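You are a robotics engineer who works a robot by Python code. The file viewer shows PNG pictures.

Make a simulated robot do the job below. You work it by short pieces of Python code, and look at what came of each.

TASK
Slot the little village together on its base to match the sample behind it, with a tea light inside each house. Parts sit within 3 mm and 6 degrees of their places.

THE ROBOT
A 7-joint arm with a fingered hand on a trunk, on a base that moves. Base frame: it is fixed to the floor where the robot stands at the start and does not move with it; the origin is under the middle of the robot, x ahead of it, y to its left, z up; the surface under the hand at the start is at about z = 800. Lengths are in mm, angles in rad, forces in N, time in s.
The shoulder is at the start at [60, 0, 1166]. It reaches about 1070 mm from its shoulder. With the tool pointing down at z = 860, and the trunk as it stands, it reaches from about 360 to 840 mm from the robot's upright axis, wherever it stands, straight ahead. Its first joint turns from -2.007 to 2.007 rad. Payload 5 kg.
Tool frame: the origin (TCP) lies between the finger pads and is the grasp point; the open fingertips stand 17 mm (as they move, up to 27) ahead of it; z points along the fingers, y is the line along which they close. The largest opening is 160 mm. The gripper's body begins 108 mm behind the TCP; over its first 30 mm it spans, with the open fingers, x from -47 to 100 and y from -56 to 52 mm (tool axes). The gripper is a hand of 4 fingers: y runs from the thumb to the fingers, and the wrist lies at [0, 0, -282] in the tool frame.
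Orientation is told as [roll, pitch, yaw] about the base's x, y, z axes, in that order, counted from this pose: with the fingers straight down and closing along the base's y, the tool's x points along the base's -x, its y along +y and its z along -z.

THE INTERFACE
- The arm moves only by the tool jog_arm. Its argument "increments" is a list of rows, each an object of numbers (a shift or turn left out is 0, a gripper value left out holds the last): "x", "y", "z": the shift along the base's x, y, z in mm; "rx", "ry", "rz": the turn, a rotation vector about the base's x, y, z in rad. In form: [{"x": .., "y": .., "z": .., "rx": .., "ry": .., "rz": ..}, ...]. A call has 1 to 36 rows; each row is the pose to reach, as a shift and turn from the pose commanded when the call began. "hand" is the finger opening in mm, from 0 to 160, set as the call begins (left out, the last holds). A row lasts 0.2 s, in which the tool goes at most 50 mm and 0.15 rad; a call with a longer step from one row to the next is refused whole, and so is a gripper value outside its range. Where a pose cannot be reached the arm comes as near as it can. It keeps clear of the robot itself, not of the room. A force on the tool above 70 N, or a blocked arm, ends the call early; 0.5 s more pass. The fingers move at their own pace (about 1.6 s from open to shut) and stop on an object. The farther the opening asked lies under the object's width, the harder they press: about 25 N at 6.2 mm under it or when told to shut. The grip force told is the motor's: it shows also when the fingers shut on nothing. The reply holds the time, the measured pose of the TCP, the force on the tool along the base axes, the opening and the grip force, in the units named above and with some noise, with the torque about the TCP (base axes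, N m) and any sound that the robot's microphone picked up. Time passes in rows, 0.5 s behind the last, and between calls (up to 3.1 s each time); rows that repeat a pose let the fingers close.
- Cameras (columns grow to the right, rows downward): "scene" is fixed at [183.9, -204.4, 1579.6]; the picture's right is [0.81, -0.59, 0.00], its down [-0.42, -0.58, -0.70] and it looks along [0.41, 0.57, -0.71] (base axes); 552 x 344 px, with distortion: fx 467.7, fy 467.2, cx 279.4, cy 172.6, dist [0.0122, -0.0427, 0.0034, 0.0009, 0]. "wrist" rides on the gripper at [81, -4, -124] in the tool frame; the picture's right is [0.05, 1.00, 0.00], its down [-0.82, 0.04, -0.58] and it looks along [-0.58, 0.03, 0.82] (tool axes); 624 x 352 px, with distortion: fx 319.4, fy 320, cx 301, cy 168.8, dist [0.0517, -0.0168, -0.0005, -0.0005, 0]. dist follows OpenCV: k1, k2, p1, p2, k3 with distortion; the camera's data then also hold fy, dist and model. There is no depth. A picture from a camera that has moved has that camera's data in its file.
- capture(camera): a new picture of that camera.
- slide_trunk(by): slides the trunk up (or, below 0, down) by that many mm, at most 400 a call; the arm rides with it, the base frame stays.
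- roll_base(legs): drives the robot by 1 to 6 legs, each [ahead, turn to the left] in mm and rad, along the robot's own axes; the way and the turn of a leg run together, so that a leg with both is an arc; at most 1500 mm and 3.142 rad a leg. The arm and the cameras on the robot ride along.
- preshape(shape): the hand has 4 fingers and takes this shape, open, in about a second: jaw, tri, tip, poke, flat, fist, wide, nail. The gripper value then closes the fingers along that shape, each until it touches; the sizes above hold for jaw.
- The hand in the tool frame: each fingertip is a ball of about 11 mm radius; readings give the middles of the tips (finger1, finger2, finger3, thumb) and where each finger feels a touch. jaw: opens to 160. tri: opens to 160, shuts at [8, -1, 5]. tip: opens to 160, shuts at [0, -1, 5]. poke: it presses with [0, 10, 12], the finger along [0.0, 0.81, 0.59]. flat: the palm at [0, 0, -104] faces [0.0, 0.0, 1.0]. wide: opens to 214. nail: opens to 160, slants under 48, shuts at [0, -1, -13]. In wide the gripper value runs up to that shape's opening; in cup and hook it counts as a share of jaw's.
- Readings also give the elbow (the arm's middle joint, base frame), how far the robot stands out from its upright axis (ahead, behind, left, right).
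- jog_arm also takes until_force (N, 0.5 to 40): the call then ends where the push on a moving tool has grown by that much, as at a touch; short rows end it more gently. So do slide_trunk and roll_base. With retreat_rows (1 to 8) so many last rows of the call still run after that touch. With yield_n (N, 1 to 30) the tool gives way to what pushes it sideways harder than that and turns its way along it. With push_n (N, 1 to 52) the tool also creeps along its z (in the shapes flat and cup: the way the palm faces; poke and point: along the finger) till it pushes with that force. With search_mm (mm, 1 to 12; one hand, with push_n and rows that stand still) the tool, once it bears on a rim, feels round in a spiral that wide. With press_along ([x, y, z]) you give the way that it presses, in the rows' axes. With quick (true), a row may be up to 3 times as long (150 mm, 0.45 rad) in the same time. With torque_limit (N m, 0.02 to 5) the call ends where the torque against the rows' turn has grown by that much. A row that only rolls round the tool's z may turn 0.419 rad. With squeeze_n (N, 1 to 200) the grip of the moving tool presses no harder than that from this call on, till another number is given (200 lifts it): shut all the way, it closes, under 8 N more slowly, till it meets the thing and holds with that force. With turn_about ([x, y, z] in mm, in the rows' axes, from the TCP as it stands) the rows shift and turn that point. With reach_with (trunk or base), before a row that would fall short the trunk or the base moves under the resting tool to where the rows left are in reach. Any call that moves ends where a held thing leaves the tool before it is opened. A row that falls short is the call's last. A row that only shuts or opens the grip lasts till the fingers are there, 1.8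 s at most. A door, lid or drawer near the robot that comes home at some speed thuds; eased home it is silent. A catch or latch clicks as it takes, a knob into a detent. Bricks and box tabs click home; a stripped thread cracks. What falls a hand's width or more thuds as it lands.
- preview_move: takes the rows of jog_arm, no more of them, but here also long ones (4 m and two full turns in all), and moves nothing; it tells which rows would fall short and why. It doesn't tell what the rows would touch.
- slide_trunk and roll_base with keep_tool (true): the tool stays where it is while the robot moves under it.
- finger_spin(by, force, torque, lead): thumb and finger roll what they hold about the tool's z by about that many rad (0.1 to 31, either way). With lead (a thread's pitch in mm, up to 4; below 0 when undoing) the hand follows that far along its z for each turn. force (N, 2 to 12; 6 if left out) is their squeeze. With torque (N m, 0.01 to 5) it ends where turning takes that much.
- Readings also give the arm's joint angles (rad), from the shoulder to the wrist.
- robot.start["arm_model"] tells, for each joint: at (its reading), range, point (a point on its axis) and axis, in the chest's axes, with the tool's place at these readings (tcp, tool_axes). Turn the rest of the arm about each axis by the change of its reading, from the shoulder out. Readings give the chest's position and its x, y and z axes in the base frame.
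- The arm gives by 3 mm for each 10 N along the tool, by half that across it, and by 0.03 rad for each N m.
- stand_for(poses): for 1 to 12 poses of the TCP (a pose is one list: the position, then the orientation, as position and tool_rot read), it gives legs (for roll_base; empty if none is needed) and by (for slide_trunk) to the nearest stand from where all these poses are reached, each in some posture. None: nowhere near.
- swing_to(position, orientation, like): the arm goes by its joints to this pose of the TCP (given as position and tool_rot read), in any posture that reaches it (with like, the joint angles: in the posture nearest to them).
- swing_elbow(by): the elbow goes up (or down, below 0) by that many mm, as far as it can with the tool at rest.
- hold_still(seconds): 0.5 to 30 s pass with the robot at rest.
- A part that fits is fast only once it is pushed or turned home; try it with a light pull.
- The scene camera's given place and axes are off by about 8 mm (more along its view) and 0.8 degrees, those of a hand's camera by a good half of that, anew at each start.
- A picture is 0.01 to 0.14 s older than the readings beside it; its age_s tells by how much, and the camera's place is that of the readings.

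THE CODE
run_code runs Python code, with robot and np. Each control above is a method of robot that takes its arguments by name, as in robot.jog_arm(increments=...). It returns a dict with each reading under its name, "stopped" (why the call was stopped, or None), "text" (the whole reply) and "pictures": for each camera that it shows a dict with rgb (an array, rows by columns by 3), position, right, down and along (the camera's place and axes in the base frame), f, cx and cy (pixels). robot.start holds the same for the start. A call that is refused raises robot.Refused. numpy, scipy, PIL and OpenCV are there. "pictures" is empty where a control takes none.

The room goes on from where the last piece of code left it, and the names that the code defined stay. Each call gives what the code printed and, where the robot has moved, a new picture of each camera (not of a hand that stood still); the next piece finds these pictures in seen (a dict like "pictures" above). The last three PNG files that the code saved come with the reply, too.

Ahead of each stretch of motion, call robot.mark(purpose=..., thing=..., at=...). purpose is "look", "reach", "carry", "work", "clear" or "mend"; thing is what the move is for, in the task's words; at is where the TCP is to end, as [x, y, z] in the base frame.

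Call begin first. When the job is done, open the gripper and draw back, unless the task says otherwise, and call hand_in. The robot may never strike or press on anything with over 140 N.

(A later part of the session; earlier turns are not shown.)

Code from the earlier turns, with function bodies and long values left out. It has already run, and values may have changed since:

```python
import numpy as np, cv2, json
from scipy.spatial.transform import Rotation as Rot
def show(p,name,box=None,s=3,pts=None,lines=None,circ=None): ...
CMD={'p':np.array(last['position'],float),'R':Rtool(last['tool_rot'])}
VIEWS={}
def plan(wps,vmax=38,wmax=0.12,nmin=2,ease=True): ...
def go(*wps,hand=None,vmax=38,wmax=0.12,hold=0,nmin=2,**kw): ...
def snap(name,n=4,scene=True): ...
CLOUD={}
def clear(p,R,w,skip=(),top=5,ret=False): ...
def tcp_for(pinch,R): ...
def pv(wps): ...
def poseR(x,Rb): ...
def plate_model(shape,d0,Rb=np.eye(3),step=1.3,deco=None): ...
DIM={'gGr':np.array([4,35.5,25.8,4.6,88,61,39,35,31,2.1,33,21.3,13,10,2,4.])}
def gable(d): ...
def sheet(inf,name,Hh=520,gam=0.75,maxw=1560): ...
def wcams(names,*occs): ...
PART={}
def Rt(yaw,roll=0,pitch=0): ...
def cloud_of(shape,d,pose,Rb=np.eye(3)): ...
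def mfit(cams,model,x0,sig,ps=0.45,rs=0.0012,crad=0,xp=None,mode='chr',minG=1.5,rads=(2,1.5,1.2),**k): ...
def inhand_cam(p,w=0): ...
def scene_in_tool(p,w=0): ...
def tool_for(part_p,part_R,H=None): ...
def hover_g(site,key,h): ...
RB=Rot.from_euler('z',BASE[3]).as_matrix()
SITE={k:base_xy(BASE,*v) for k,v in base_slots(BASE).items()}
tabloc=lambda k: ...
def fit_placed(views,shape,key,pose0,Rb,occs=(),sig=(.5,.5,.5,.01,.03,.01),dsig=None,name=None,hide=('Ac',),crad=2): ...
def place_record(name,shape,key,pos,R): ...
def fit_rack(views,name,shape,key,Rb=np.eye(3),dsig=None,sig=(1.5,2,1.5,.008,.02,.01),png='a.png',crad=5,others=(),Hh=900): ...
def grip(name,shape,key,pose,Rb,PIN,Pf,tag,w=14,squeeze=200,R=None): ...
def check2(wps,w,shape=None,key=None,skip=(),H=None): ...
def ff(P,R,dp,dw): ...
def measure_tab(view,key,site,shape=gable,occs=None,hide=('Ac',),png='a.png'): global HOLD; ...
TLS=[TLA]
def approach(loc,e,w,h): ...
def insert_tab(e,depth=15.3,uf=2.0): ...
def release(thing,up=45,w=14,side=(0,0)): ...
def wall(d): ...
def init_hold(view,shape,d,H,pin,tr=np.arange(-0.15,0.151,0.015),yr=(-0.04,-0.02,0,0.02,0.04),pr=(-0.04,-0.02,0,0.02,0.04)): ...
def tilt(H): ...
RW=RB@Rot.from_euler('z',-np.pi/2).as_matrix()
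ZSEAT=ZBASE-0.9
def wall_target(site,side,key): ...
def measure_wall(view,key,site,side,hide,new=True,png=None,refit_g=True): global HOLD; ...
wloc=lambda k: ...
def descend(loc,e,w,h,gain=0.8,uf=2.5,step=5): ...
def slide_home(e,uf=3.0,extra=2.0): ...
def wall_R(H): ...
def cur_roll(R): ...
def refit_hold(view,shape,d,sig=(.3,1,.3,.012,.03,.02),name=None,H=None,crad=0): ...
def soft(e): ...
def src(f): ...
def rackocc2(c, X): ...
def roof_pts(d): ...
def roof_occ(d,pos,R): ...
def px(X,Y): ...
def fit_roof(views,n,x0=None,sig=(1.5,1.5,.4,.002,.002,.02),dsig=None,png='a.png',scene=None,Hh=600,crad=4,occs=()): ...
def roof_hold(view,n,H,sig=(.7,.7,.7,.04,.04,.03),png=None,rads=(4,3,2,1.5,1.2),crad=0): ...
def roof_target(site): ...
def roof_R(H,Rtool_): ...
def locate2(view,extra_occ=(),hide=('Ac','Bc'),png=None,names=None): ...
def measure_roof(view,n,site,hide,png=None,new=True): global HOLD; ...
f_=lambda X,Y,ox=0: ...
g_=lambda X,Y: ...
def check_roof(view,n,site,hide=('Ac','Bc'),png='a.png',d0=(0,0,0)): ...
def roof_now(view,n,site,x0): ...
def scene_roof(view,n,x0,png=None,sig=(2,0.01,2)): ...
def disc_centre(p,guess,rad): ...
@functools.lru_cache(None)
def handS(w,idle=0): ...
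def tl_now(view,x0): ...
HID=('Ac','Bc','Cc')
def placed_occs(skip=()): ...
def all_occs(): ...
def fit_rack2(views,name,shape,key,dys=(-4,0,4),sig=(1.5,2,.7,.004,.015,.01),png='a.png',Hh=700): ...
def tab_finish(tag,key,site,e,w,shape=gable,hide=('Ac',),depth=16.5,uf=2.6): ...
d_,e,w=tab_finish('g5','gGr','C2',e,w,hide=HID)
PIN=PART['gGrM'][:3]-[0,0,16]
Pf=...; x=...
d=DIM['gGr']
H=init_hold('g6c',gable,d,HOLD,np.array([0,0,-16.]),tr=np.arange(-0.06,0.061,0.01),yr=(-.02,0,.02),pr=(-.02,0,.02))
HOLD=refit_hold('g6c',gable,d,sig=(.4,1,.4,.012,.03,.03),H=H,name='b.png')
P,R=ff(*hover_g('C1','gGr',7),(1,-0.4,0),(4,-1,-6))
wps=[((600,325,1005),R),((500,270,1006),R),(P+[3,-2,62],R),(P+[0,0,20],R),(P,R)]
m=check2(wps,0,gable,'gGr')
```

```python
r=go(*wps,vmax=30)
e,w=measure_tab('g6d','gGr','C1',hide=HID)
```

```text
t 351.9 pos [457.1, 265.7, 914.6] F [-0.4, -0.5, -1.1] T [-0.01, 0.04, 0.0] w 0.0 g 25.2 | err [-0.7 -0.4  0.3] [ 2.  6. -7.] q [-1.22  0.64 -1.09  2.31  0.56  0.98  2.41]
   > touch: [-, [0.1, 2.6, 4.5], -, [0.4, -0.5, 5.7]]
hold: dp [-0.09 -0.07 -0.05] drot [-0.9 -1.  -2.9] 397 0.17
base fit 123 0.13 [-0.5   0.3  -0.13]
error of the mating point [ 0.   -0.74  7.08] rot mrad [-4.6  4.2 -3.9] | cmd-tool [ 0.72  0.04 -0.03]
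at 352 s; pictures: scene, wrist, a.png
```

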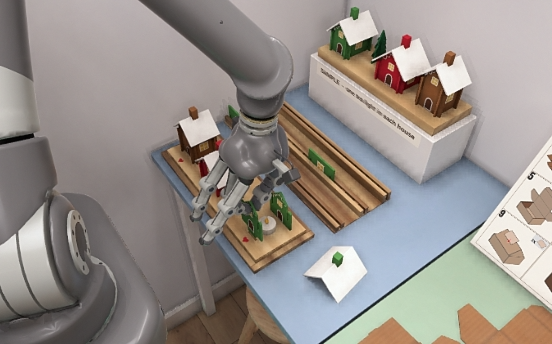

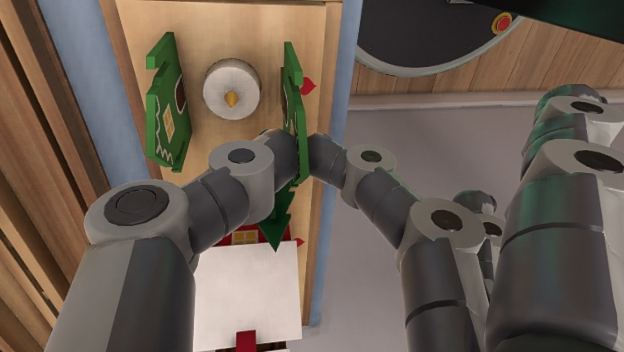

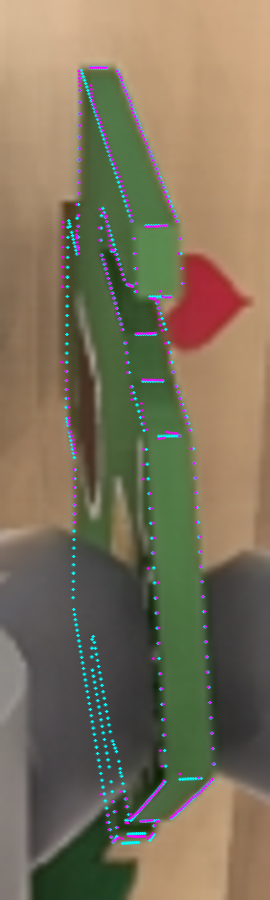

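```python
d_,e,w=tab_finish('g6','gGr','C1',e,w,hide=HID)
```

```text
t 353.1 pos [458.3, 266.9, 908.7] F [0.0, 0.2, -0.3] T [-0.01, 0.0, 0.01] w 0.0 g 24.9 | err [ 0.5  0.3 -0.1] [ 2.  6. -7.] q [-1.21  0.65 -1.07  2.31  0.58  0.97  2.4 ]
   > touch: [-, [-0.5, 2.8, 4.9], -, [0.2, -1.0, 4.9]]
hold: dp [-0.1  -0.04  0.1 ] drot [-1.4  1.4  1.2] 411 0.14
base fit 123 0.12 [-0.17  0.29 -0.49]
error of the mating point [0.27 0.09 1.49] rot mrad [-6.1  6.9 -2.4] | cmd-tool [ 0.23 -0.35 -0.02]
t 355.8 pos [457.9, 265.7, 892.8] F [0.7, -1.2, 0.6] T [-0.01, 0.02, 0.0] w 0.0 g 24.9 | err [ 0.2 -0.9  0. ] [ 2.  6. -7.] q [-1.17  0.68 -1.03  2.31  0.63  0.94  2.38]
   > touch: [-, [0.4, 3.0, 4.7], -, [0.7, -0.9, 3.5]]
   > stopped in row 11: the force on the tool changed by as much as was asked; the commanded pose now lies on the row's line, as far along as the tool got
tab depth 14.49
hold: dp [ 0.12  0.13 -0.12] drot [ 4.2 -2.   2.1] 391 0.14
base fit 141 0.13 [ 0.15 -0.02 -0.78]
error of the mating point [  0.09   0.03 -13.76] rot mrad [-1.7  5.5 -0. ] | cmd-tool [ 0.31 -0.03 -0.62]
at 356 s; pictures: scene, wrist
```

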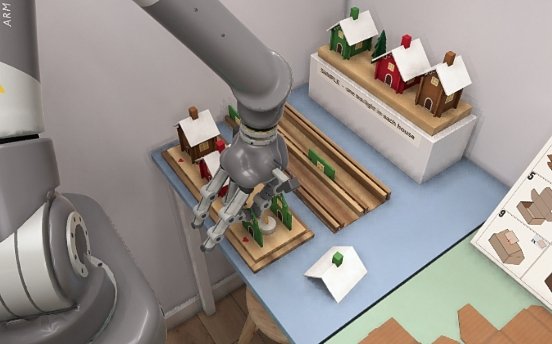

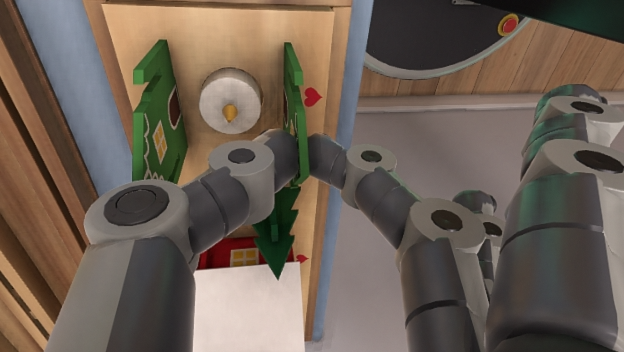

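```python
r=release('green gable wall',45,12)
snap('g6g',6,True)
x,sd=fit_placed(['g6g'],gable,'gGr',SITE['C1']+[0,0,DIM['gGr'][4]-0.5],RB,TLS+placed_occs(),sig=(.5,.3,2,.005,.03,.01),name='b.png',hide=HID)
place_record('C1',gable,'gGr',x[:3],poseR(x,RB))
x,sd,inf=mfit(wcams(['w3h','w3a','g6h','e1h','g5h'],rackocc2),plate_model(wall,DIM['wGr']),np.r_[PART['wGrF'],DIM['wGr']],np.r_[1,2,1.5,.004,.01,.005,0,.5,0,0,0,0,0,0],crad=4,mode='log',rads=(3,2,1.5)); print('wGrF',np.round(x,2),inf['mad']); PART['wGrF']=x[:6].copy(); sheet(inf,'a.png',400)
CLOUD['wGrF']=cloud_of(wall,DIM['wGr'],x[:6])
for side in (1,-1):
    tgt=wall_target('C',side,'wGr'); R=Rt(-180,4); print('plain',side,np.round(tgt,1),clear(tcp_for(tgt-[0,0,8],R),R,8,top=3))
out=[]
for off in (0,4,8,12,16):
    for th in (12,15,18,21,24):
        R=Rt(-90,4,-th); cp=clear(tcp_for(PART['wGrF'][:3]+[0,-off,-8],R),R,12,skip=('wGrF','rail1'),top=1)[0]
        if cp[0]<1: continue
        row=[off,th,cp]
        for side in (1,-1):
            tgt=wall_target('C',side,'wGr'); R=Rt(-180,4,-th)
            row.append([clear(tcp_for(tgt+[-off,0,h-8],R),R,7,top=1)[0] for h in (0,10)])
        print(*row)
```

```text
t 358.5 pos [457.2, 266.2, 937.7] F [-0.8, 0.5, 0.6] T [0.0, -0.05, -0.01] w 13.1 g 0.1 | err [-0.5 -0.4 -0.1] [-0.  2. -8.] q [-1.28  0.59 -1.16  2.31  0.48  1.02  2.45]
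placed d [ 0.22  0.32 -0.48] rot [ 5.8  1.5 -1.4] sd [0.14 0.15 0.33] [2.8 1.7 1.7] 373 0.2
wGrF [613.72 566.58 853.94   0.    -0.     0.     4.    42.91  51.    34.05   4.7   25.8    2.     6.  ] 0.09670526019550561
plain 1 [489.6 292.1 872.3] [(6.0, 'tlC', 'tipF'), (6.7, 'T2', 'thumb'), (10.3, 'T1', 'thumb')]
plain -1 [489.8 242.1 872.3] [(3.2, 'tlC', 'tipT'), (16.1, 'roofGr', 'idleC'), (17.6, 'C2', 'thumb')]
0 18 (2.5, 'wallL', 'cam') [(-5.6, 'T2', 'thumb'), (-0.0, 'T2', 'thumb')] [(3.5, 'tlC', 'tipT'), (8.7, 'C1', 'thumb')]
0 21 (10.2, 'wallL', 'cam') [(-7.9, 'T2', 'thumb'), (-1.7, 'T2', 'thumb')] [(3.5, 'tlC', 'tipT'), (7.1, 'C1', 'thumb')]
0 24 (11.3, 'rail2', 'idleS') [(-10.2, 'T2', 'thumb'), (-3.4, 'T2', 'thumb')] [(3.0, 'C1', 'thumb'), (5.4, 'C1', 'thumb')]
4 18 (6.5, 'wallL', 'cam') [(-8.8, 'T2', 'thumb'), (-2.3, 'T2', 'thumb')] [(2.9, 'C1', 'thumb'), (4.8, 'C1', 'thumb')]
4 21 (12.1, 'rail2', 'idleS') [(-10.6, 'T2', 'thumb'), (-3.7, 'T2', 'thumb')] [(1.0, 'C1', 'thumb'), (3.3, 'C1', 'thumb')]
4 24 (11.3, 'rail2', 'idleS') [(-11.9, 'T2', 'thumb'), (-4.8, 'T2', 'thumb')] [(-0.8, 'C1', 'thumb'), (1.7, 'C1', 'thumb')]
8 15 (3.0, 'wallL', 'cam') [(-9.7, 'T2', 'thumb'), (-2.8, 'T2', 'thumb')] [(0.9, 'C1', 'thumb'), (2.6, 'C1', 'thumb')]
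8 18 (10.5, 'wallL', 'cam') [(-11.1, 'T2', 'thumb'), (-3.7, 'T2', 'thumb')] [(-0.8, 'C1', 'thumb'), (1.0, 'C1', 'thumb')]
8 21 (12.1, 'rail2', 'idleS') [(-11.3, 'T2', 'thumb'), (-4.4, 'T2', 'thumb')] [(-2.7, 'C1', 'thumb'), (-0.6, 'C1', 'thumb')]
8 24 (11.3, 'rail2', 'idleS') [(-10.3, 'T2', 'thumb'), (-4.8, 'T2', 'thumb')] [(-4.5, 'C1', 'thumb'), (-2.1, 'C1', 'thumb')]
12 15 (7.0, 'wallL', 'cam') [(-10.6, 'T2', 'thumb'), (-3.7, 'T2', 'thumb')] [(-3.0, 'C1', 'thumb'), (-1.2, 'C1', 'thumb')]
12 18 (13.1, 'rail2', 'idleS') [(-10.0, 'T2', 'thumb'), (-4.0, 'T2', 'thumb')] [(-4.8, 'C1', 'thumb'), (-2.7, 'C1', 'thumb')]
12 21 (12.1, 'rail2', 'idleS') [(-8.6, 'T2', 'thumb'), (-4.0, 'T2', 'thumb')] [(-6.5, 'C1', 'thumb'), (-4.3, 'C1', 'thumb')]
12 24 (11.3, 'rail2', 'idleS') [(-7.4, 'T2', 'thumb'), (-3.7, 'T2', 'thumb')] [(-8.2, 'C1', 'thumb'), (-5.8, 'C1', 'thumb')]
16 12 (3.6, 'wallL', 'cam') [(-9.5, 'T2', 'thumb'), (-3.3, 'T2', 'thumb')] [(-5.1, 'C1', 'thumb'), (-3.8, 'C1', 'thumb')]
16 15 (11.0, 'wallL', 'cam') [(-8.4, 'T2', 'thumb'), (-3.2, 'T2', 'thumb')] [(-6.9, 'C1', 'thumb'), (-5.2, 'C1', 'thumb')]
16 18 (13.1, 'rail2', 'idleS') [(-6.9, 'T2', 'thumb'), (-3.6, 'C1', 'fing')] [(-8.6, 'C1', 'thumb'), (-6.6, 'C1', 'thumb')]
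16 21 (12.1, 'rail2', 'idleS') [(-7.2, 'C1', 'fing'), (-4.9, 'C1', 'fing')] [(-10.3, 'C1', 'thumb'), (-8.0, 'C1', 'thumb')]
16 24 (11.3, 'rail2', 'idleS') [(-8.8, 'C1', 'fing'), (-6.3, 'C1', 'fing')] [(-12.0, 'C1', 'thumb'), (-9.3, 'C1', 'thumb')]
at 359 s; pictures: scene, wrist, b.png, a.png
```

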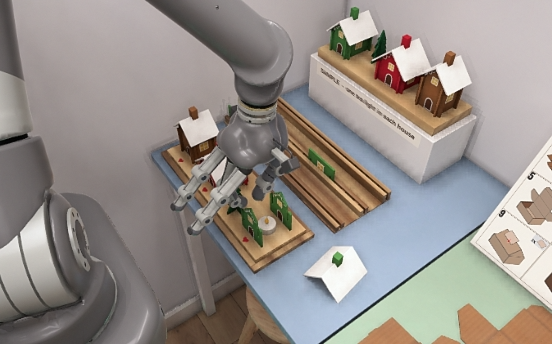

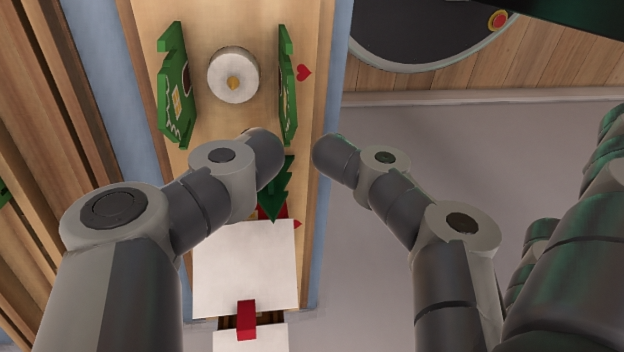

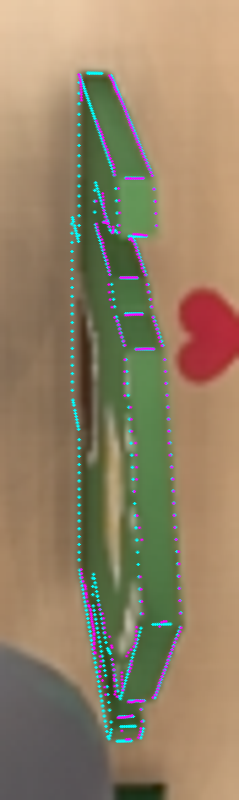

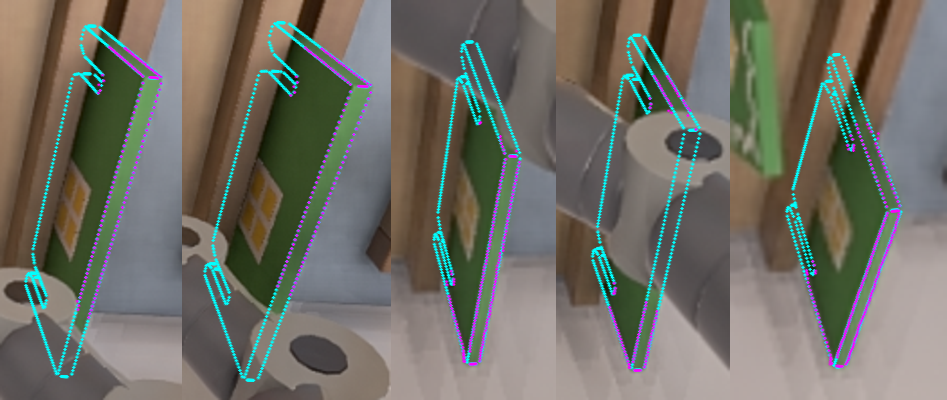

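```python
DIM['wGr']=np.array([4,42.9,50.3,34.05,4.7,25.3,2,6])
R=Rt(-270,3); PIN=PART['wGrM'][:3]+[0,0,-8]; print(clear(tcp_for(PIN,R),R,12,skip=('wGrM',),top=3))
wps=[((540,280,958),Rt(-270,5)),((650,315,945),R),(tcp_for(PIN+[-1,0,52],R),R),(tcp_for(PIN+[0,0,32],R),R)]
m=check2(wps,12); pv(wps+[(tcp_for(PIN,R),R)])
if m>5:
    robot.mark(purpose='reach',thing='green side wall',at=tcp_for(PIN,R).tolist())
    r=go(*wps,hand=12)
    p=snap('w5h',6,True)
    x,Pf,Rf=fit_rack(['w5h','w4h','g5d'],'wGrM',wall,'wGr',sig=(1,2,.7,.004,.01,.005),Hh=600); print(CMD['p']-Pf,1e3*Rot.from_matrix(Rf@CMD['R'].T).as_rotvec())
```

```text
[(7.9, 'rail2', 'tipT'), (19.4, 'C2', 'idleO'), (19.8, 'rail1', 'idleS')]
clear: [('wGrM', (16.9, 'tipF', [680, 328, 884])), ('C1', (20.2, 'tipF', [461, 267, 939])), ('C2', (25.7, 'tipT', [497, 272, 952])), ('rail2', (37.8, 'tipT', [680, 328, 884])), ('roofB', (38.9, 'idleO', [680, 328, 884]))]
every row is in reach
fingertips at the last pose, as now bent (base frame): [[555.0, 299.0, 874.0], [662.0, 328.0, 848.0], [556.0, 359.0, 874.0], [698.0, 328.0, 848.0]]
t 361.0 pos [679.0, 328.7, 884.9] F [1.3, -0.4, 0.2] T [0.0, 0.01, 0.0] w 13.1 g 0.1 | err [-0.5  0.8  0.5] [ 9. -2. -6.] q [-0.89  1.   -0.92  1.62  0.57  1.24  2.47]
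wGrM [679.11 328.88 855.04] rot [3. 2. 1.] sd [0.32 0.31 0.39] 477 0.09 nuis [[0.6, 0.3, 0.1], [-0.5, -0.3, -0.1], [-0.2, 0.0, -0.1]]
[ 1.49 -1.18  0.05] [ 7.16 -0.52 -5.5 ]
at 361 s; pictures: scene, wrist, a.png
```

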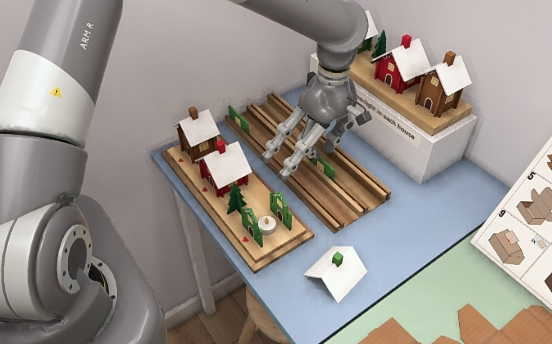

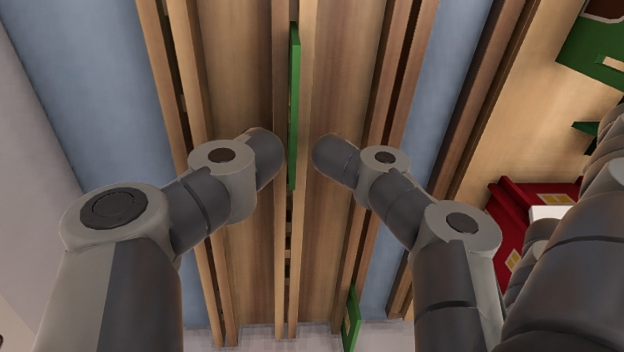

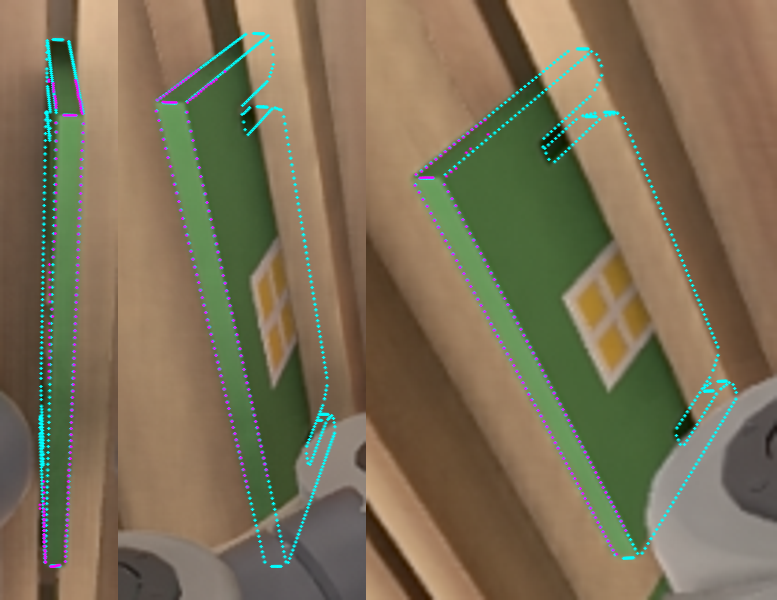

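```python
HOLD=grip('wGrM',wall,'wGr',x[:6],np.eye(3),x[:3]+[0.2,-3,-7.5],Pf,'w5',w=12,squeeze=15)
robot.mark(purpose='carry',thing='green side wall',at=[493,291,869])
P=CMD['p'].copy()
wps=[(P+[0,0,30],None),(P+[-2,-2,60],None),(P+[-35,-10,102],Rt(-250,4))]
check2(wps,0,wall,'wGr',skip=('rail2',))
r=go(*wps,vmax=22); print(r['fingertips'])
p=snap('w5c',6,True); d=DIM['wGr']
H=init_hold('w5c',wall,d,HOLD,np.array([0,-3,-7.5]))
HOLD=refit_hold('w5c',wall,d,sig=(.4,1,.4,.02,.03,.03),H=H); print(HOLD['p'],tilt(HOLD))
cs=[inhand_cam(p),scene_in_tool(p)]
x,sd,inf=mfit(cs,plate_model(wall,d,HOLD['R']),np.r_[HOLD['p'],0,0,0,d],np.r_[.3,.3,.3,.01,.01,.01,0,.3,1,0,0,1,0,0],crad=2,mode='log')
print(np.round(x,2),np.round(sd,2)); sheet(inf,'b.png',700)
```

```text
pinch point in tool [ 0.35 -0.33  6.11] 182 0.19
t 363.8 pos [679.5, 325.0, 853.1] F [-0.9, -0.2, -0.2] T [0.0, 0.01, -0.02] w 1.7 g 14.8 | err [-1.6  0.3  0.3] [ 6. -3. -4.] q [-0.87  1.05 -0.89  1.62  0.62  1.19  2.46]
   > mean force: [-0.26, 0.19, 0.07]
   > touch: [-, [-0.2, 1.1, 5.2], -, [-0.4, -3.2, 2.7]]
[[29.8, 110.9, -3.7], [0.8, 8.0, 5.6], [-29.4, 112.7, -4.4], [-0.1, -14.2, 3.4]]
clear: [('part:rail2', (-11.2, [681, 325, 856])), ('part:rackfloor', (2.7, [681, 325, 856])), ('part:table', (7.2, [681, 325, 856])), ('C2', (21.0, 'idleO', [681, 325, 856])), ('rail1', (22.4, 'idleS', [681, 325, 856]))]
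t 365.9 pos [645.4, 315.4, 955.2] F [0.0, 0.0, 1.1] T [0.0, 0.01, 0.0] w 1.6 g 15.4 | err [-0.7  0.7  0.4] [ 0. -1. -6.] q [-0.94  0.81 -0.93  1.72  0.36  1.26  2.21]
   > touch: [-, [0.6, 1.5, 5.6], -, [0.3, -3.6, 4.7]]
[[30.1, 95.2, 4.3], [0.8, 8.0, 5.6], [-30.0, 95.0, 3.9], [-0.1, -14.2, 3.4]]
init 0.56 [-2.5  1. ] [-0.  0.  0.]
hold: dp [-0.09  0.16 -0.14] drot [-2.3 -2.2 -2.1] 331 0.21
[-3.2  -0.71 -1.76] [ 3.22 -0.3  -0.2 ]
[-3.4  -0.74 -1.64  0.    0.    0.    4.   43.05 50.01 34.05  4.7  25.45  2.    6.  ] [0.16 0.04 0.23 0.   0.   0.   0.   0.11 0.5  0.   0.   0.75 0.   0.  ]
at 366 s; pictures: scene, wrist, b.png
```

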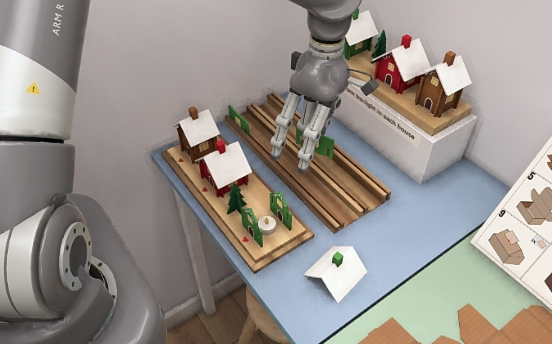

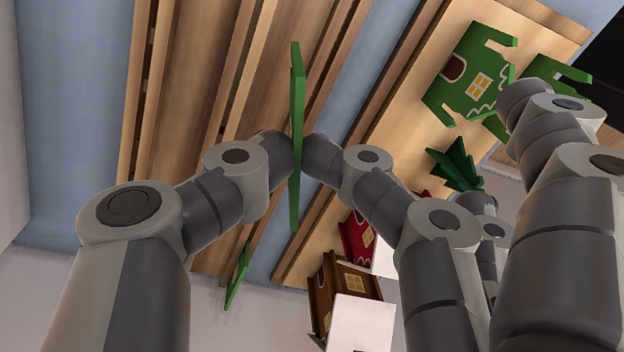

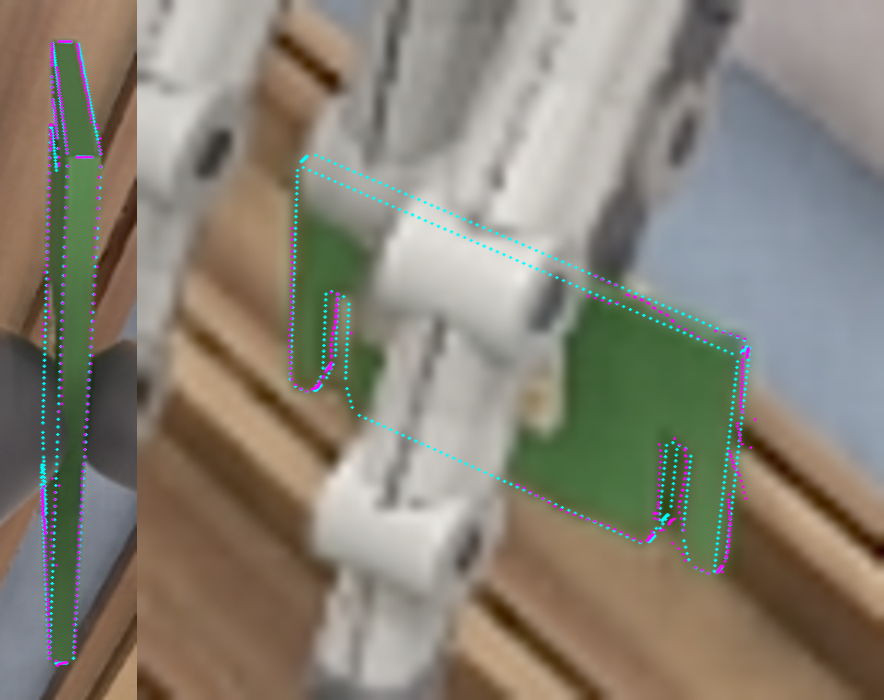

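```python
DIM['wGr']=np.array([4,43.0,50.1,34.05,4.7,25.4,2,6])
tgt=wall_target('C',1,'wGr'); tgt[1]=291.55; RD=wall_R(HOLD)
P,R=tool_for(tgt+[0,0.3,889-ZSEAT],RD); print(P,cur_roll(R))
P,R=ff(P,R,(0.2,-0.8,0.3),(0,3,-6))
wps=[((570,300,972),Rt(-205,3.5)),((505,295,968),R),(P+[1,1,14],R),(P,R)]
m=check2(wps,0,wall,'wGr'); pv(wps)
if m>2.5:
    r=go(*wps,vmax=26)
    e,w=measure_wall('w5d','wGr','C',1,HID,png='a.png'); print(tilt(HOLD))
```

```text
[492.82 291.04 937.36] 3.216171068951355
clear: [('part:C1', (4.6, [493, 290, 938])), ('part:C2', (4.9, [493, 290, 938])), ('C2', (30.7, 'tipF', [493, 290, 938])), ('C1', (35.3, 'tipF', [493, 290, 938])), ('T2', (44.0, 'tipT', [493, 290, 938]))]
every row is in reach
fingertips at the last pose, as now bent (base frame): [[522.0, 196.0, 939.0], [492.0, 281.0, 933.0], [462.0, 196.0, 940.0], [492.0, 303.0, 934.0]]
t 369.1 pos [492.7, 291.0, 937.8] F [0.4, 0.6, 0.1] T [-0.01, -0.03, 0.02] w 1.6 g 15.2 | err [-0.3  0.8  0.1] [  2.   5. -11.] q [-1.02  0.39 -0.74  2.27  0.17  0.74  1.41]
   > touch: [-, [-0.5, 0.6, 4.4], -, [0.0, -3.4, 3.8]]
hold: dp [-0.11  0.05 -0.04] drot [-2.8 -3.2  0.9] 318 0.18
base fit 22 0.11 [-0.45  0.05  0.26]
C1 mouth [455.19 291.37 868.01] bottom [455.49 291.5  846.34] lean -14 97 0.24
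C2 mouth [523.13 291.01 867.38] bottom [523.21 291.08 845.72] lean -3 390 0.21
error of the mating point [ 0.11  0.66 67.63] rot mrad [ 3.6 -2.5  4.2] | cmd-tool [ 0.49 -0.7   0.42]
[ 3.4  -0.46 -0.25]
at 369 s; pictures: scene, wrist, a.png
```

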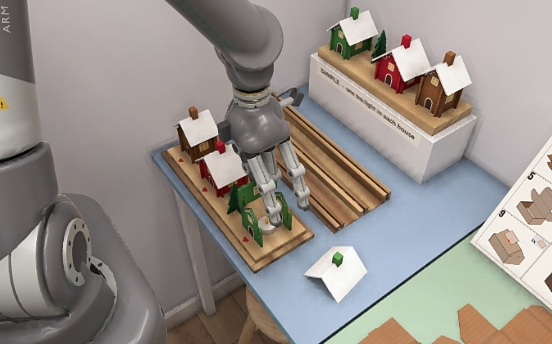

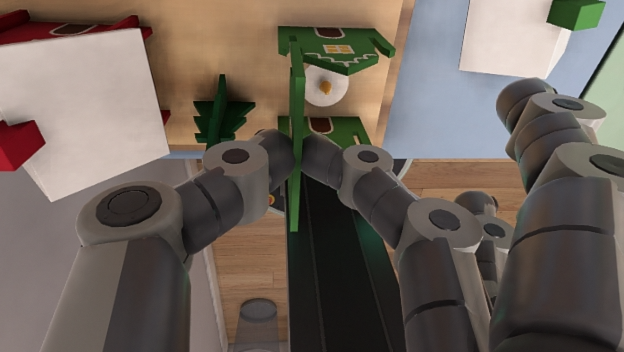

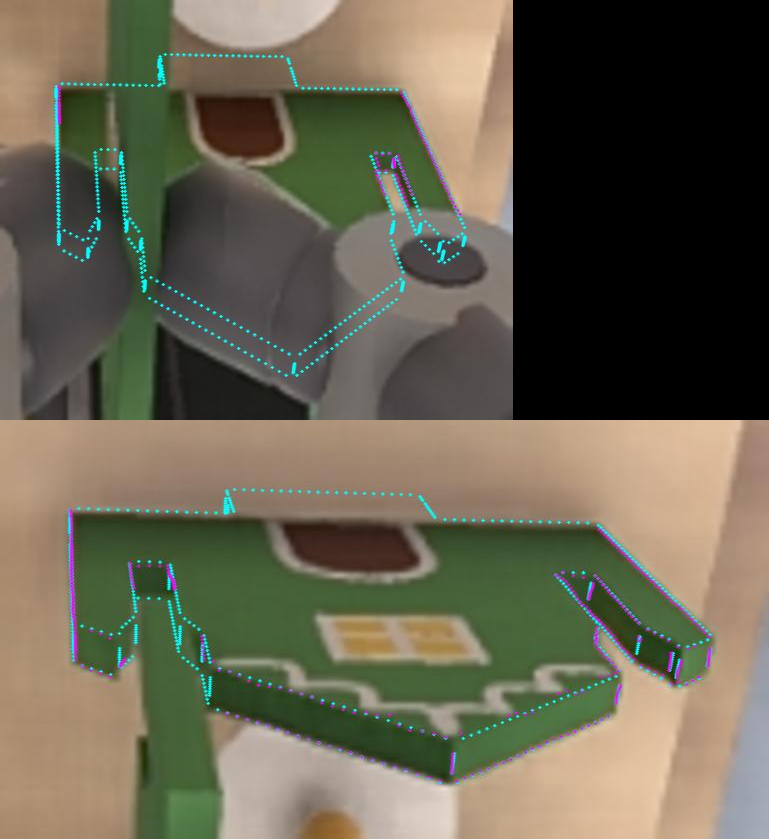

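```python
r=descend(wloc('wGr'),e,w*[0,0,0.4],30,gain=0.75,uf=2.5)
e,w=measure_wall('w5e','wGr','C',1,HID); print(tilt(HOLD))
if not r['stopped'] and abs(e[0])<1.3 and abs(e[1])<0.9:
    print(clear(CMD['p']-[0,0,e[2]],CMD['R'],8,top=3))
    left=slide_home(e)
    e,w=measure_wall('w5f','wGr','C',1,HID); show(VIEWS['w5f'],'a.png',(160,0,480,260),4)
```

```text
t 371.1 pos [492.2, 290.4, 900.4] F [0.4, -0.6, -0.9] T [-0.05, -0.03, -0.01] w 1.6 g 14.6 | err [-0.7  0.7  0.4] [  2.   6. -11.] q [-0.94  0.48 -0.65  2.28  0.3   0.64  1.36]
   > touch: [-, [-0.2, 0.5, 5.8], -, [-0.1, -3.1, 3.6]]
hold: dp [-0.05  0.    0.07] drot [ 1.7 -2.2  0.1] 333 0.19
base fit 17 0.08 [-0.4   0.16  0.22]
C1 mouth [454.98 291.63 868.07] bottom [455.3  291.76 846.4 ] lean -15 97 0.27
C2 mouth [523.46 291.22 867.92] bottom [523.45 291.29 846.25] lean 1 350 0.17
error of the mating point [-0.54  0.19 30.4 ] rot mrad [5.5 0.2 3.9] | cmd-tool [ 0.82 -0.87 -0.04]
[ 3.52 -0.36 -0.26]
[(4.8, 'tlC', 'tipF'), (11.0, 'T2', 'thumb'), (14.5, 'T1', 'thumb')]
t 374.1 pos [492.8, 289.8, 870.2] F [-0.3, 0.6, 1.1] T [-0.03, 0.0, 0.01] w 1.6 g 14.6 | err [-0.4  0.2  0. ] [ 2.  5. -9.] q [-0.88  0.55 -0.58  2.27  0.39  0.56  1.32]
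   > touch: [-, [0.6, 2.0, 4.7], -, [-1.0, -3.4, 3.7]]
   > stopped in row 13: the force on the tool changed by as much as was asked; the commanded pose now lies on the row's line, as far along as the tool got
left above seat 0.56
hold: dp [-0.    0.02 -0.13] drot [2.7 2.3 0.2] 305 0.19
base fit 15 0.09 [-0.26 -0.39  0.23]
C1 mouth [455.62 291.43 867.41] bottom [455.57 291.56 845.74] lean 3 183 0.47
C2 mouth [524.32 290.88 867.96] bottom [523.86 290.96 846.3 ] lean 21 371 0.22
error of the mating point [-0.66  0.03  0.6 ] rot mrad [3.8 2.3 7.6] | cmd-tool [ 0.56 -0.64  0.04]
at 374 s; pictures: scene, wrist, a.png
```

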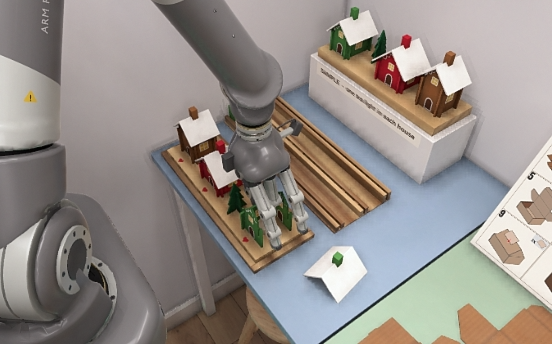

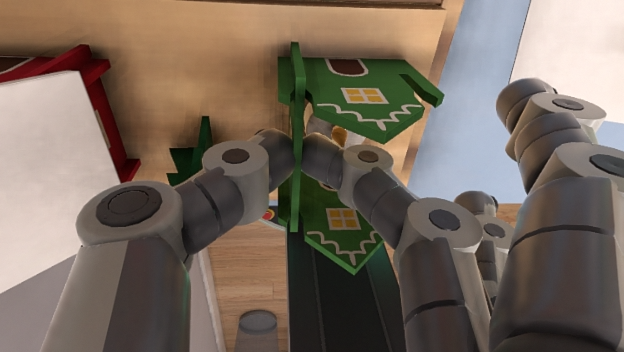

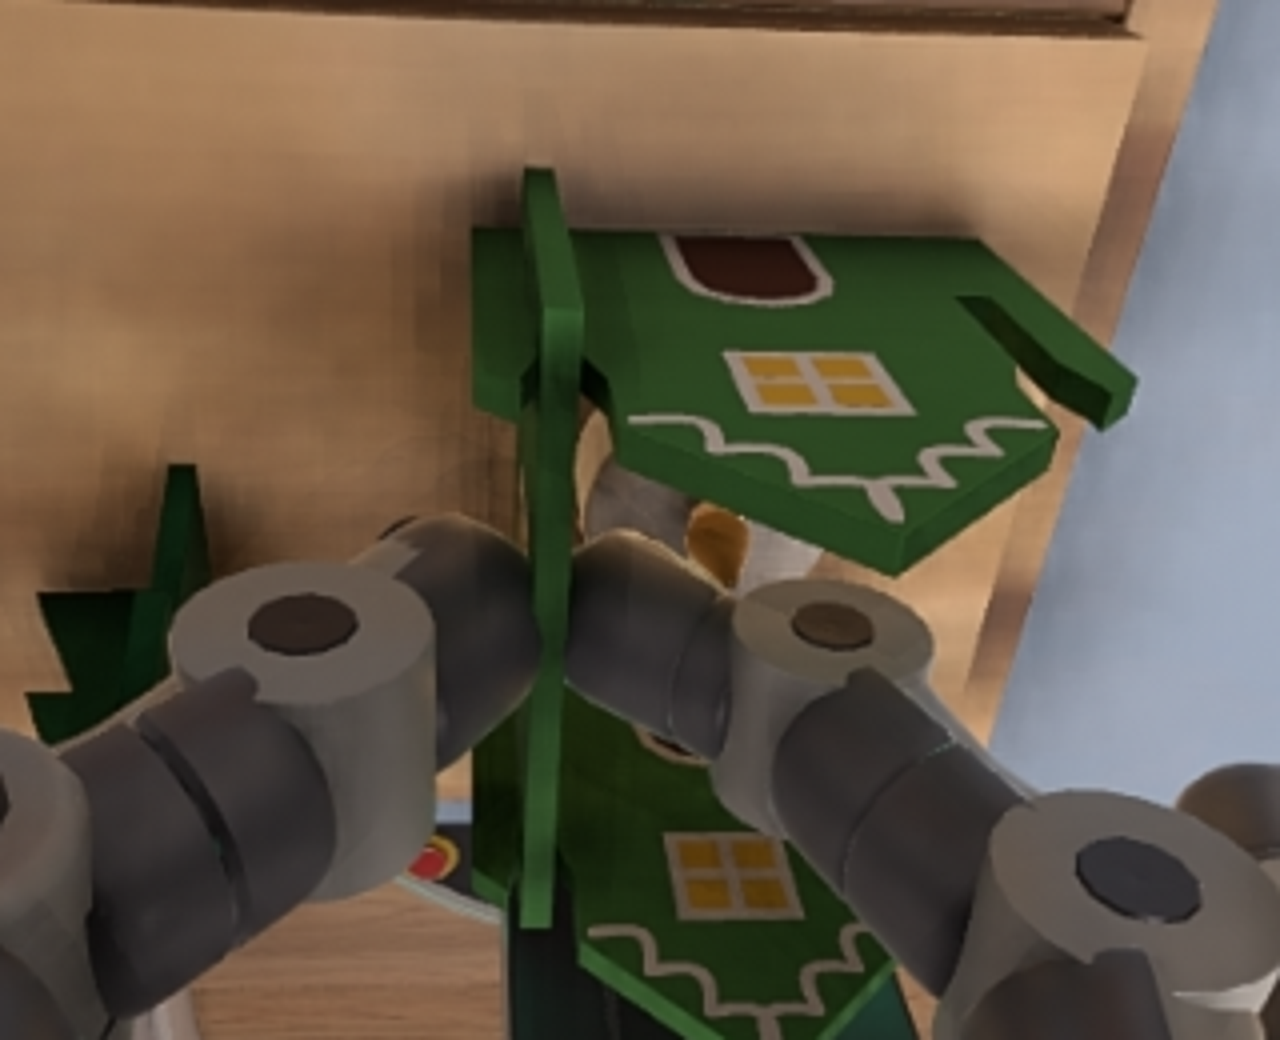

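```python
place_record('Cw+',wall,'wGr',[489.5,291.4,ZSEAT+50.6],RW)
r=release('green side wall',66,8)
snap('w5g',6,True)
R=Rt(-90,4,-20.5); PIN=PART['wGrF'][:3]+[0,0,-7.5]; print(clear(tcp_for(PIN,R),R,12,skip=('wGrF',),top=5))
wps=[((560,330,965),Rt(-160,4,-4)),((615,470,950),Rt(-105,4,-16)),(tcp_for(PIN+[0,-14,58],R),R),(tcp_for(PIN+[0,-4,32],R),R)]
m=check2(wps,12); pv(wps+[(tcp_for(PIN,R),R)])
```

```text
t 376.5 pos [492.4, 290.0, 935.4] F [0.0, -1.0, -0.2] T [0.02, 0.0, 0.02] w 7.5 g 0.0 | err [-0.8  0.4 -0.8] [ 0.  2. -8.] q [-1.02  0.39 -0.74  2.27  0.18  0.73  1.41]
[(6.0, 'rail1', 'tipT'), (8.9, 'wallL', 'cam'), (12.6, 'rail2', 'idleS'), (15.1, 'rail3', 'idleC'), (16.5, 'roofA', 'thumb')]
clear: [('wallL', (12.9, 'cam', [613, 561, 883])), ('roofA', (14.0, 'thumb', [613, 561, 883])), ('wGrF', (16.8, 'tipT', [613, 561, 883])), ('A2', (23.1, 'thumb', [613, 561, 883])), ('C2', (26.4, 'tipF', [503, 293, 941]))]
every row is in reach
fingertips at the last pose, as now bent (base frame): [[734.0, 587.0, 882.0], [627.0, 567.0, 846.0], [736.0, 530.0, 863.0], [596.0, 567.0, 846.0]]
at 376 s; pictures: scene, wrist
```

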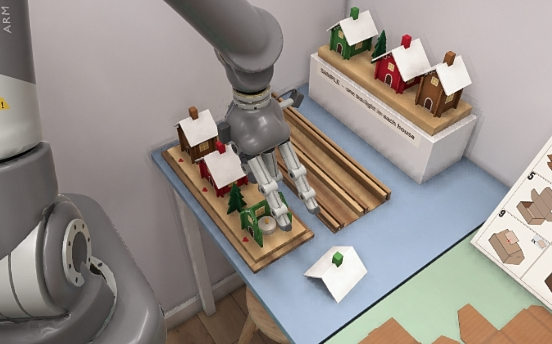

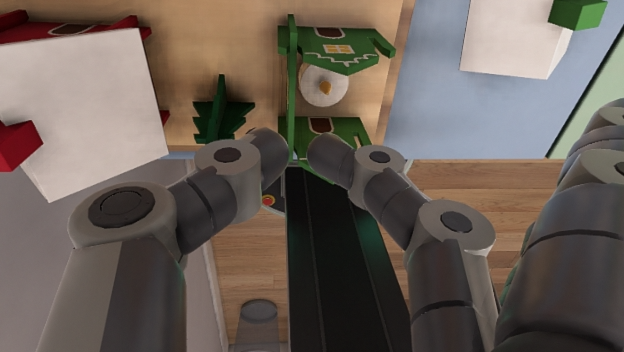

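```python
print(CMD['p'], R.round(3), PIN, len(wps)); print([np.round(w[0],1) for w in wps])
robot.mark(purpose='reach',thing='green side wall',at=tcp_for(PIN,R).tolist())
r=go(*wps,hand=12)
snap('w6h',6,True)
x,Pf,Rf=fit_rack(['w6h','w3h','e1h'],'wGrF',wall,'wGr',sig=(1,2,.7,.004,.01,.005))
```

```text
[493.21 289.65 936.2 ] [[-0.01  1.    0.07]
 [ 0.94 -0.01  0.35]
 [ 0.35  0.07 -0.93]] [613.72 566.58 846.44] 4
[array([560, 330, 965]), array([615, 470, 950]), array([613.4, 550.8, 909.1]), array([613.4, 560.8, 883.1])]
t 380.4 pos [612.7, 560.9, 881.9] F [-0.3, -0.6, 0.2] T [0.01, 0.0, 0.0] w 11.2 g 0.1 | err [-0.7  0.1 -1.2] [-6.  2. -6.] q [-0.5   0.73  0.07  1.76  0.36  0.53 -0.  ]
wGrF [613.28 566.05 853.66] rot [ 5. -4.  1.] sd [0.3  0.32 0.35] 368 0.11 nuis [[-0.4, -0.8, 0.1], [0.2, 0.5, -0.1], [0.2, 0.3, -0.1]]
at 380 s; pictures: scene, wrist, a.png
```

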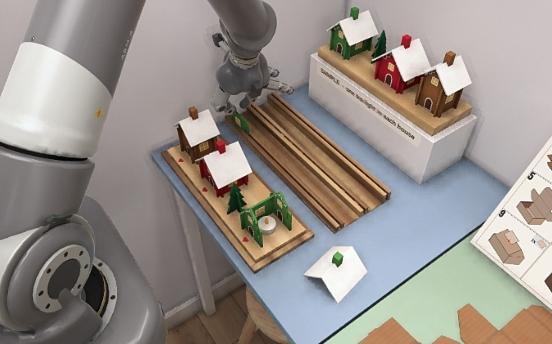

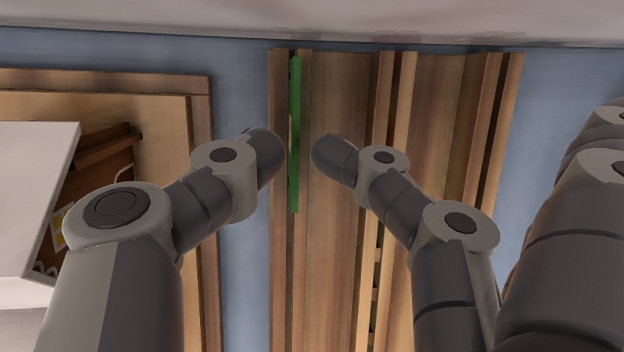

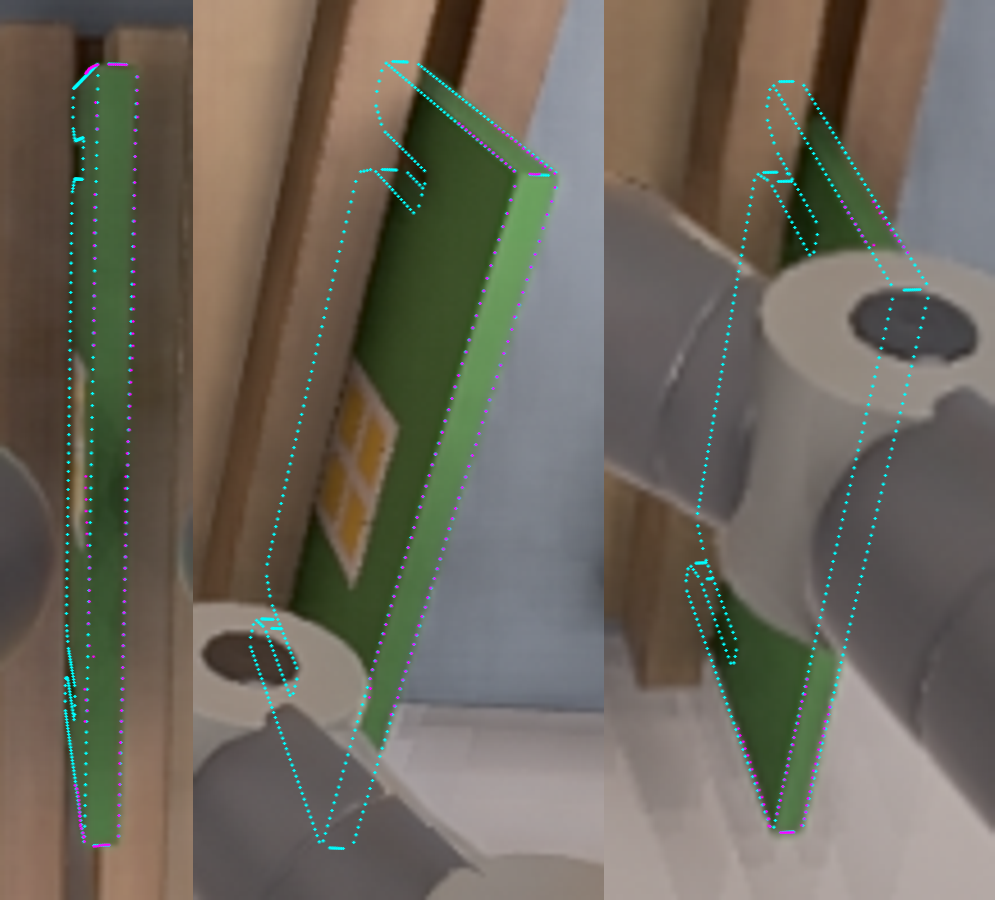

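```python
HOLD=grip('wGrF',wall,'wGr',x[:6],np.eye(3),x[:3]+[0.2,0,-7.5],Pf,'w6',w=12,squeeze=15)
print(HOLD)
```

```text
pinch point in tool [-0.15  0.38  4.37] 164 0.18
t 383.2 pos [614.8, 564.0, 850.8] F [-1.2, 0.2, -0.2] T [0.0, -0.01, -0.02] w 0.1 g 15.3 | err [ 0.8  0.8 -0.3] [-5.  2. -6.] q [-0.49  0.79  0.09  1.74  0.39  0.47 -0.01]
   > mean force: [0.25, -0.37, 0.14]
   > touch: [-, [0.0, 2.8, 5.0], -, [0.2, -1.9, 4.6]]
[[30.2, 101.6, 2.4], [-0.4, 9.6, 5.5], [-29.6, 104.6, -1.3], [0.3, -11.1, 4.3]]
{'p': array([ 2.4 ,  0.6 , -2.68]), 'R': array([[-0.  ,  0.94,  0.34],
       [ 1.  , -0.02,  0.06],
       [ 0.06,  0.34, -0.94]])}
at 383 s; pictures: scene, wrist
```

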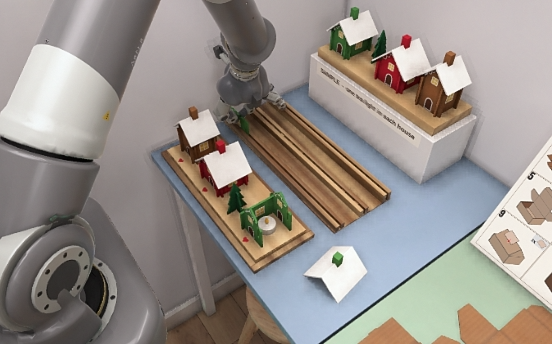

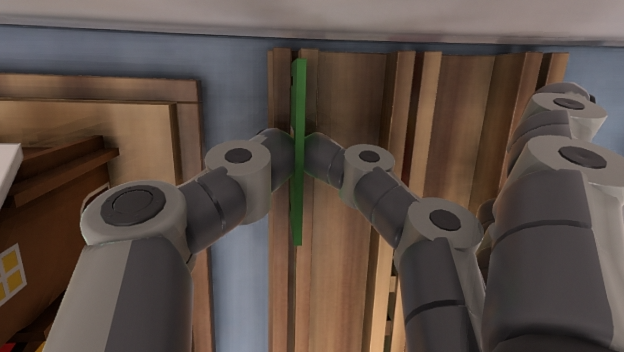

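```python
snap('w6b',6,False); d=DIM['wGr']
H1=init_hold('w6b',wall,d,HOLD,np.array([0,0,-7.5])); HOLD=refit_hold('w6b',wall,d,name='a.png',H=H1)
tgt=wall_target('C',-1,'wGr'); print(tgt); tgt[1]=241.55
Pt,Rt_=tool_for(tgt+[0,-0.5,889-ZSEAT],wall_R(HOLD)); Pt,Rt_=ff(Pt,Rt_,(0.2,-0.8,0.3),(0,3,-6))
print(Pt, Rot.from_matrix(Rt_@Rt(-180).T).as_rotvec()*57.3)
P=CMD['p'].copy(); R=CMD['R']
from scipy.spatial.transform import Slerp
sl=Slerp([0,1],Rot.from_matrix([R,Rt_]))
wps=[(P+[0,0,30],R),(P+[0,-14,68],R),(np.array([612,460,965]),sl(0.12).as_matrix()),(np.array([570,320,985]),sl(0.65).as_matrix()),(Pt+[12,6,25],sl(0.97).as_matrix()),(Pt,Rt_)]
check2(wps,0,wall,'wGr'); pv(plan(wps))
```

```text
init 0.57 [0.5 1. ] [-0.1   0.   -0.02]
hold: dp [-0.17  0.31 -0.  ] drot [-2.1 10.6  5. ] 326 0.12
[489.8  242.06 871.39]
[489.2  240.77 935.98] [  2.06 -21.26  -1.19]
clear: [('part:rail1', (-9.4, [614, 563, 855])), ('part:rackfloor', (3.2, [614, 563, 855])), ('part:C2', (6.4, [489, 241, 936])), ('rail1', (6.7, 'tipT', [614, 563, 855])), ('part:C1', (6.7, [489, 241, 936]))]
would fall short: row 18, 19 (row 18: joint 4 at its end (1 is at the shoulder); short by 22.0 mm and 0.052 rad; the last pose is in reach with the trunk moved by -100.0 mm; with reach_with the robot looks for a place from which the rows are in reach)
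fingertips at the last pose, as now bent (base frame): [[515.0, 138.0, 941.0], [491.0, 232.0, 930.0], [459.0, 137.0, 921.0], [490.0, 253.0, 933.0]]
at 383 s; pictures: scene, wrist, a.png
```

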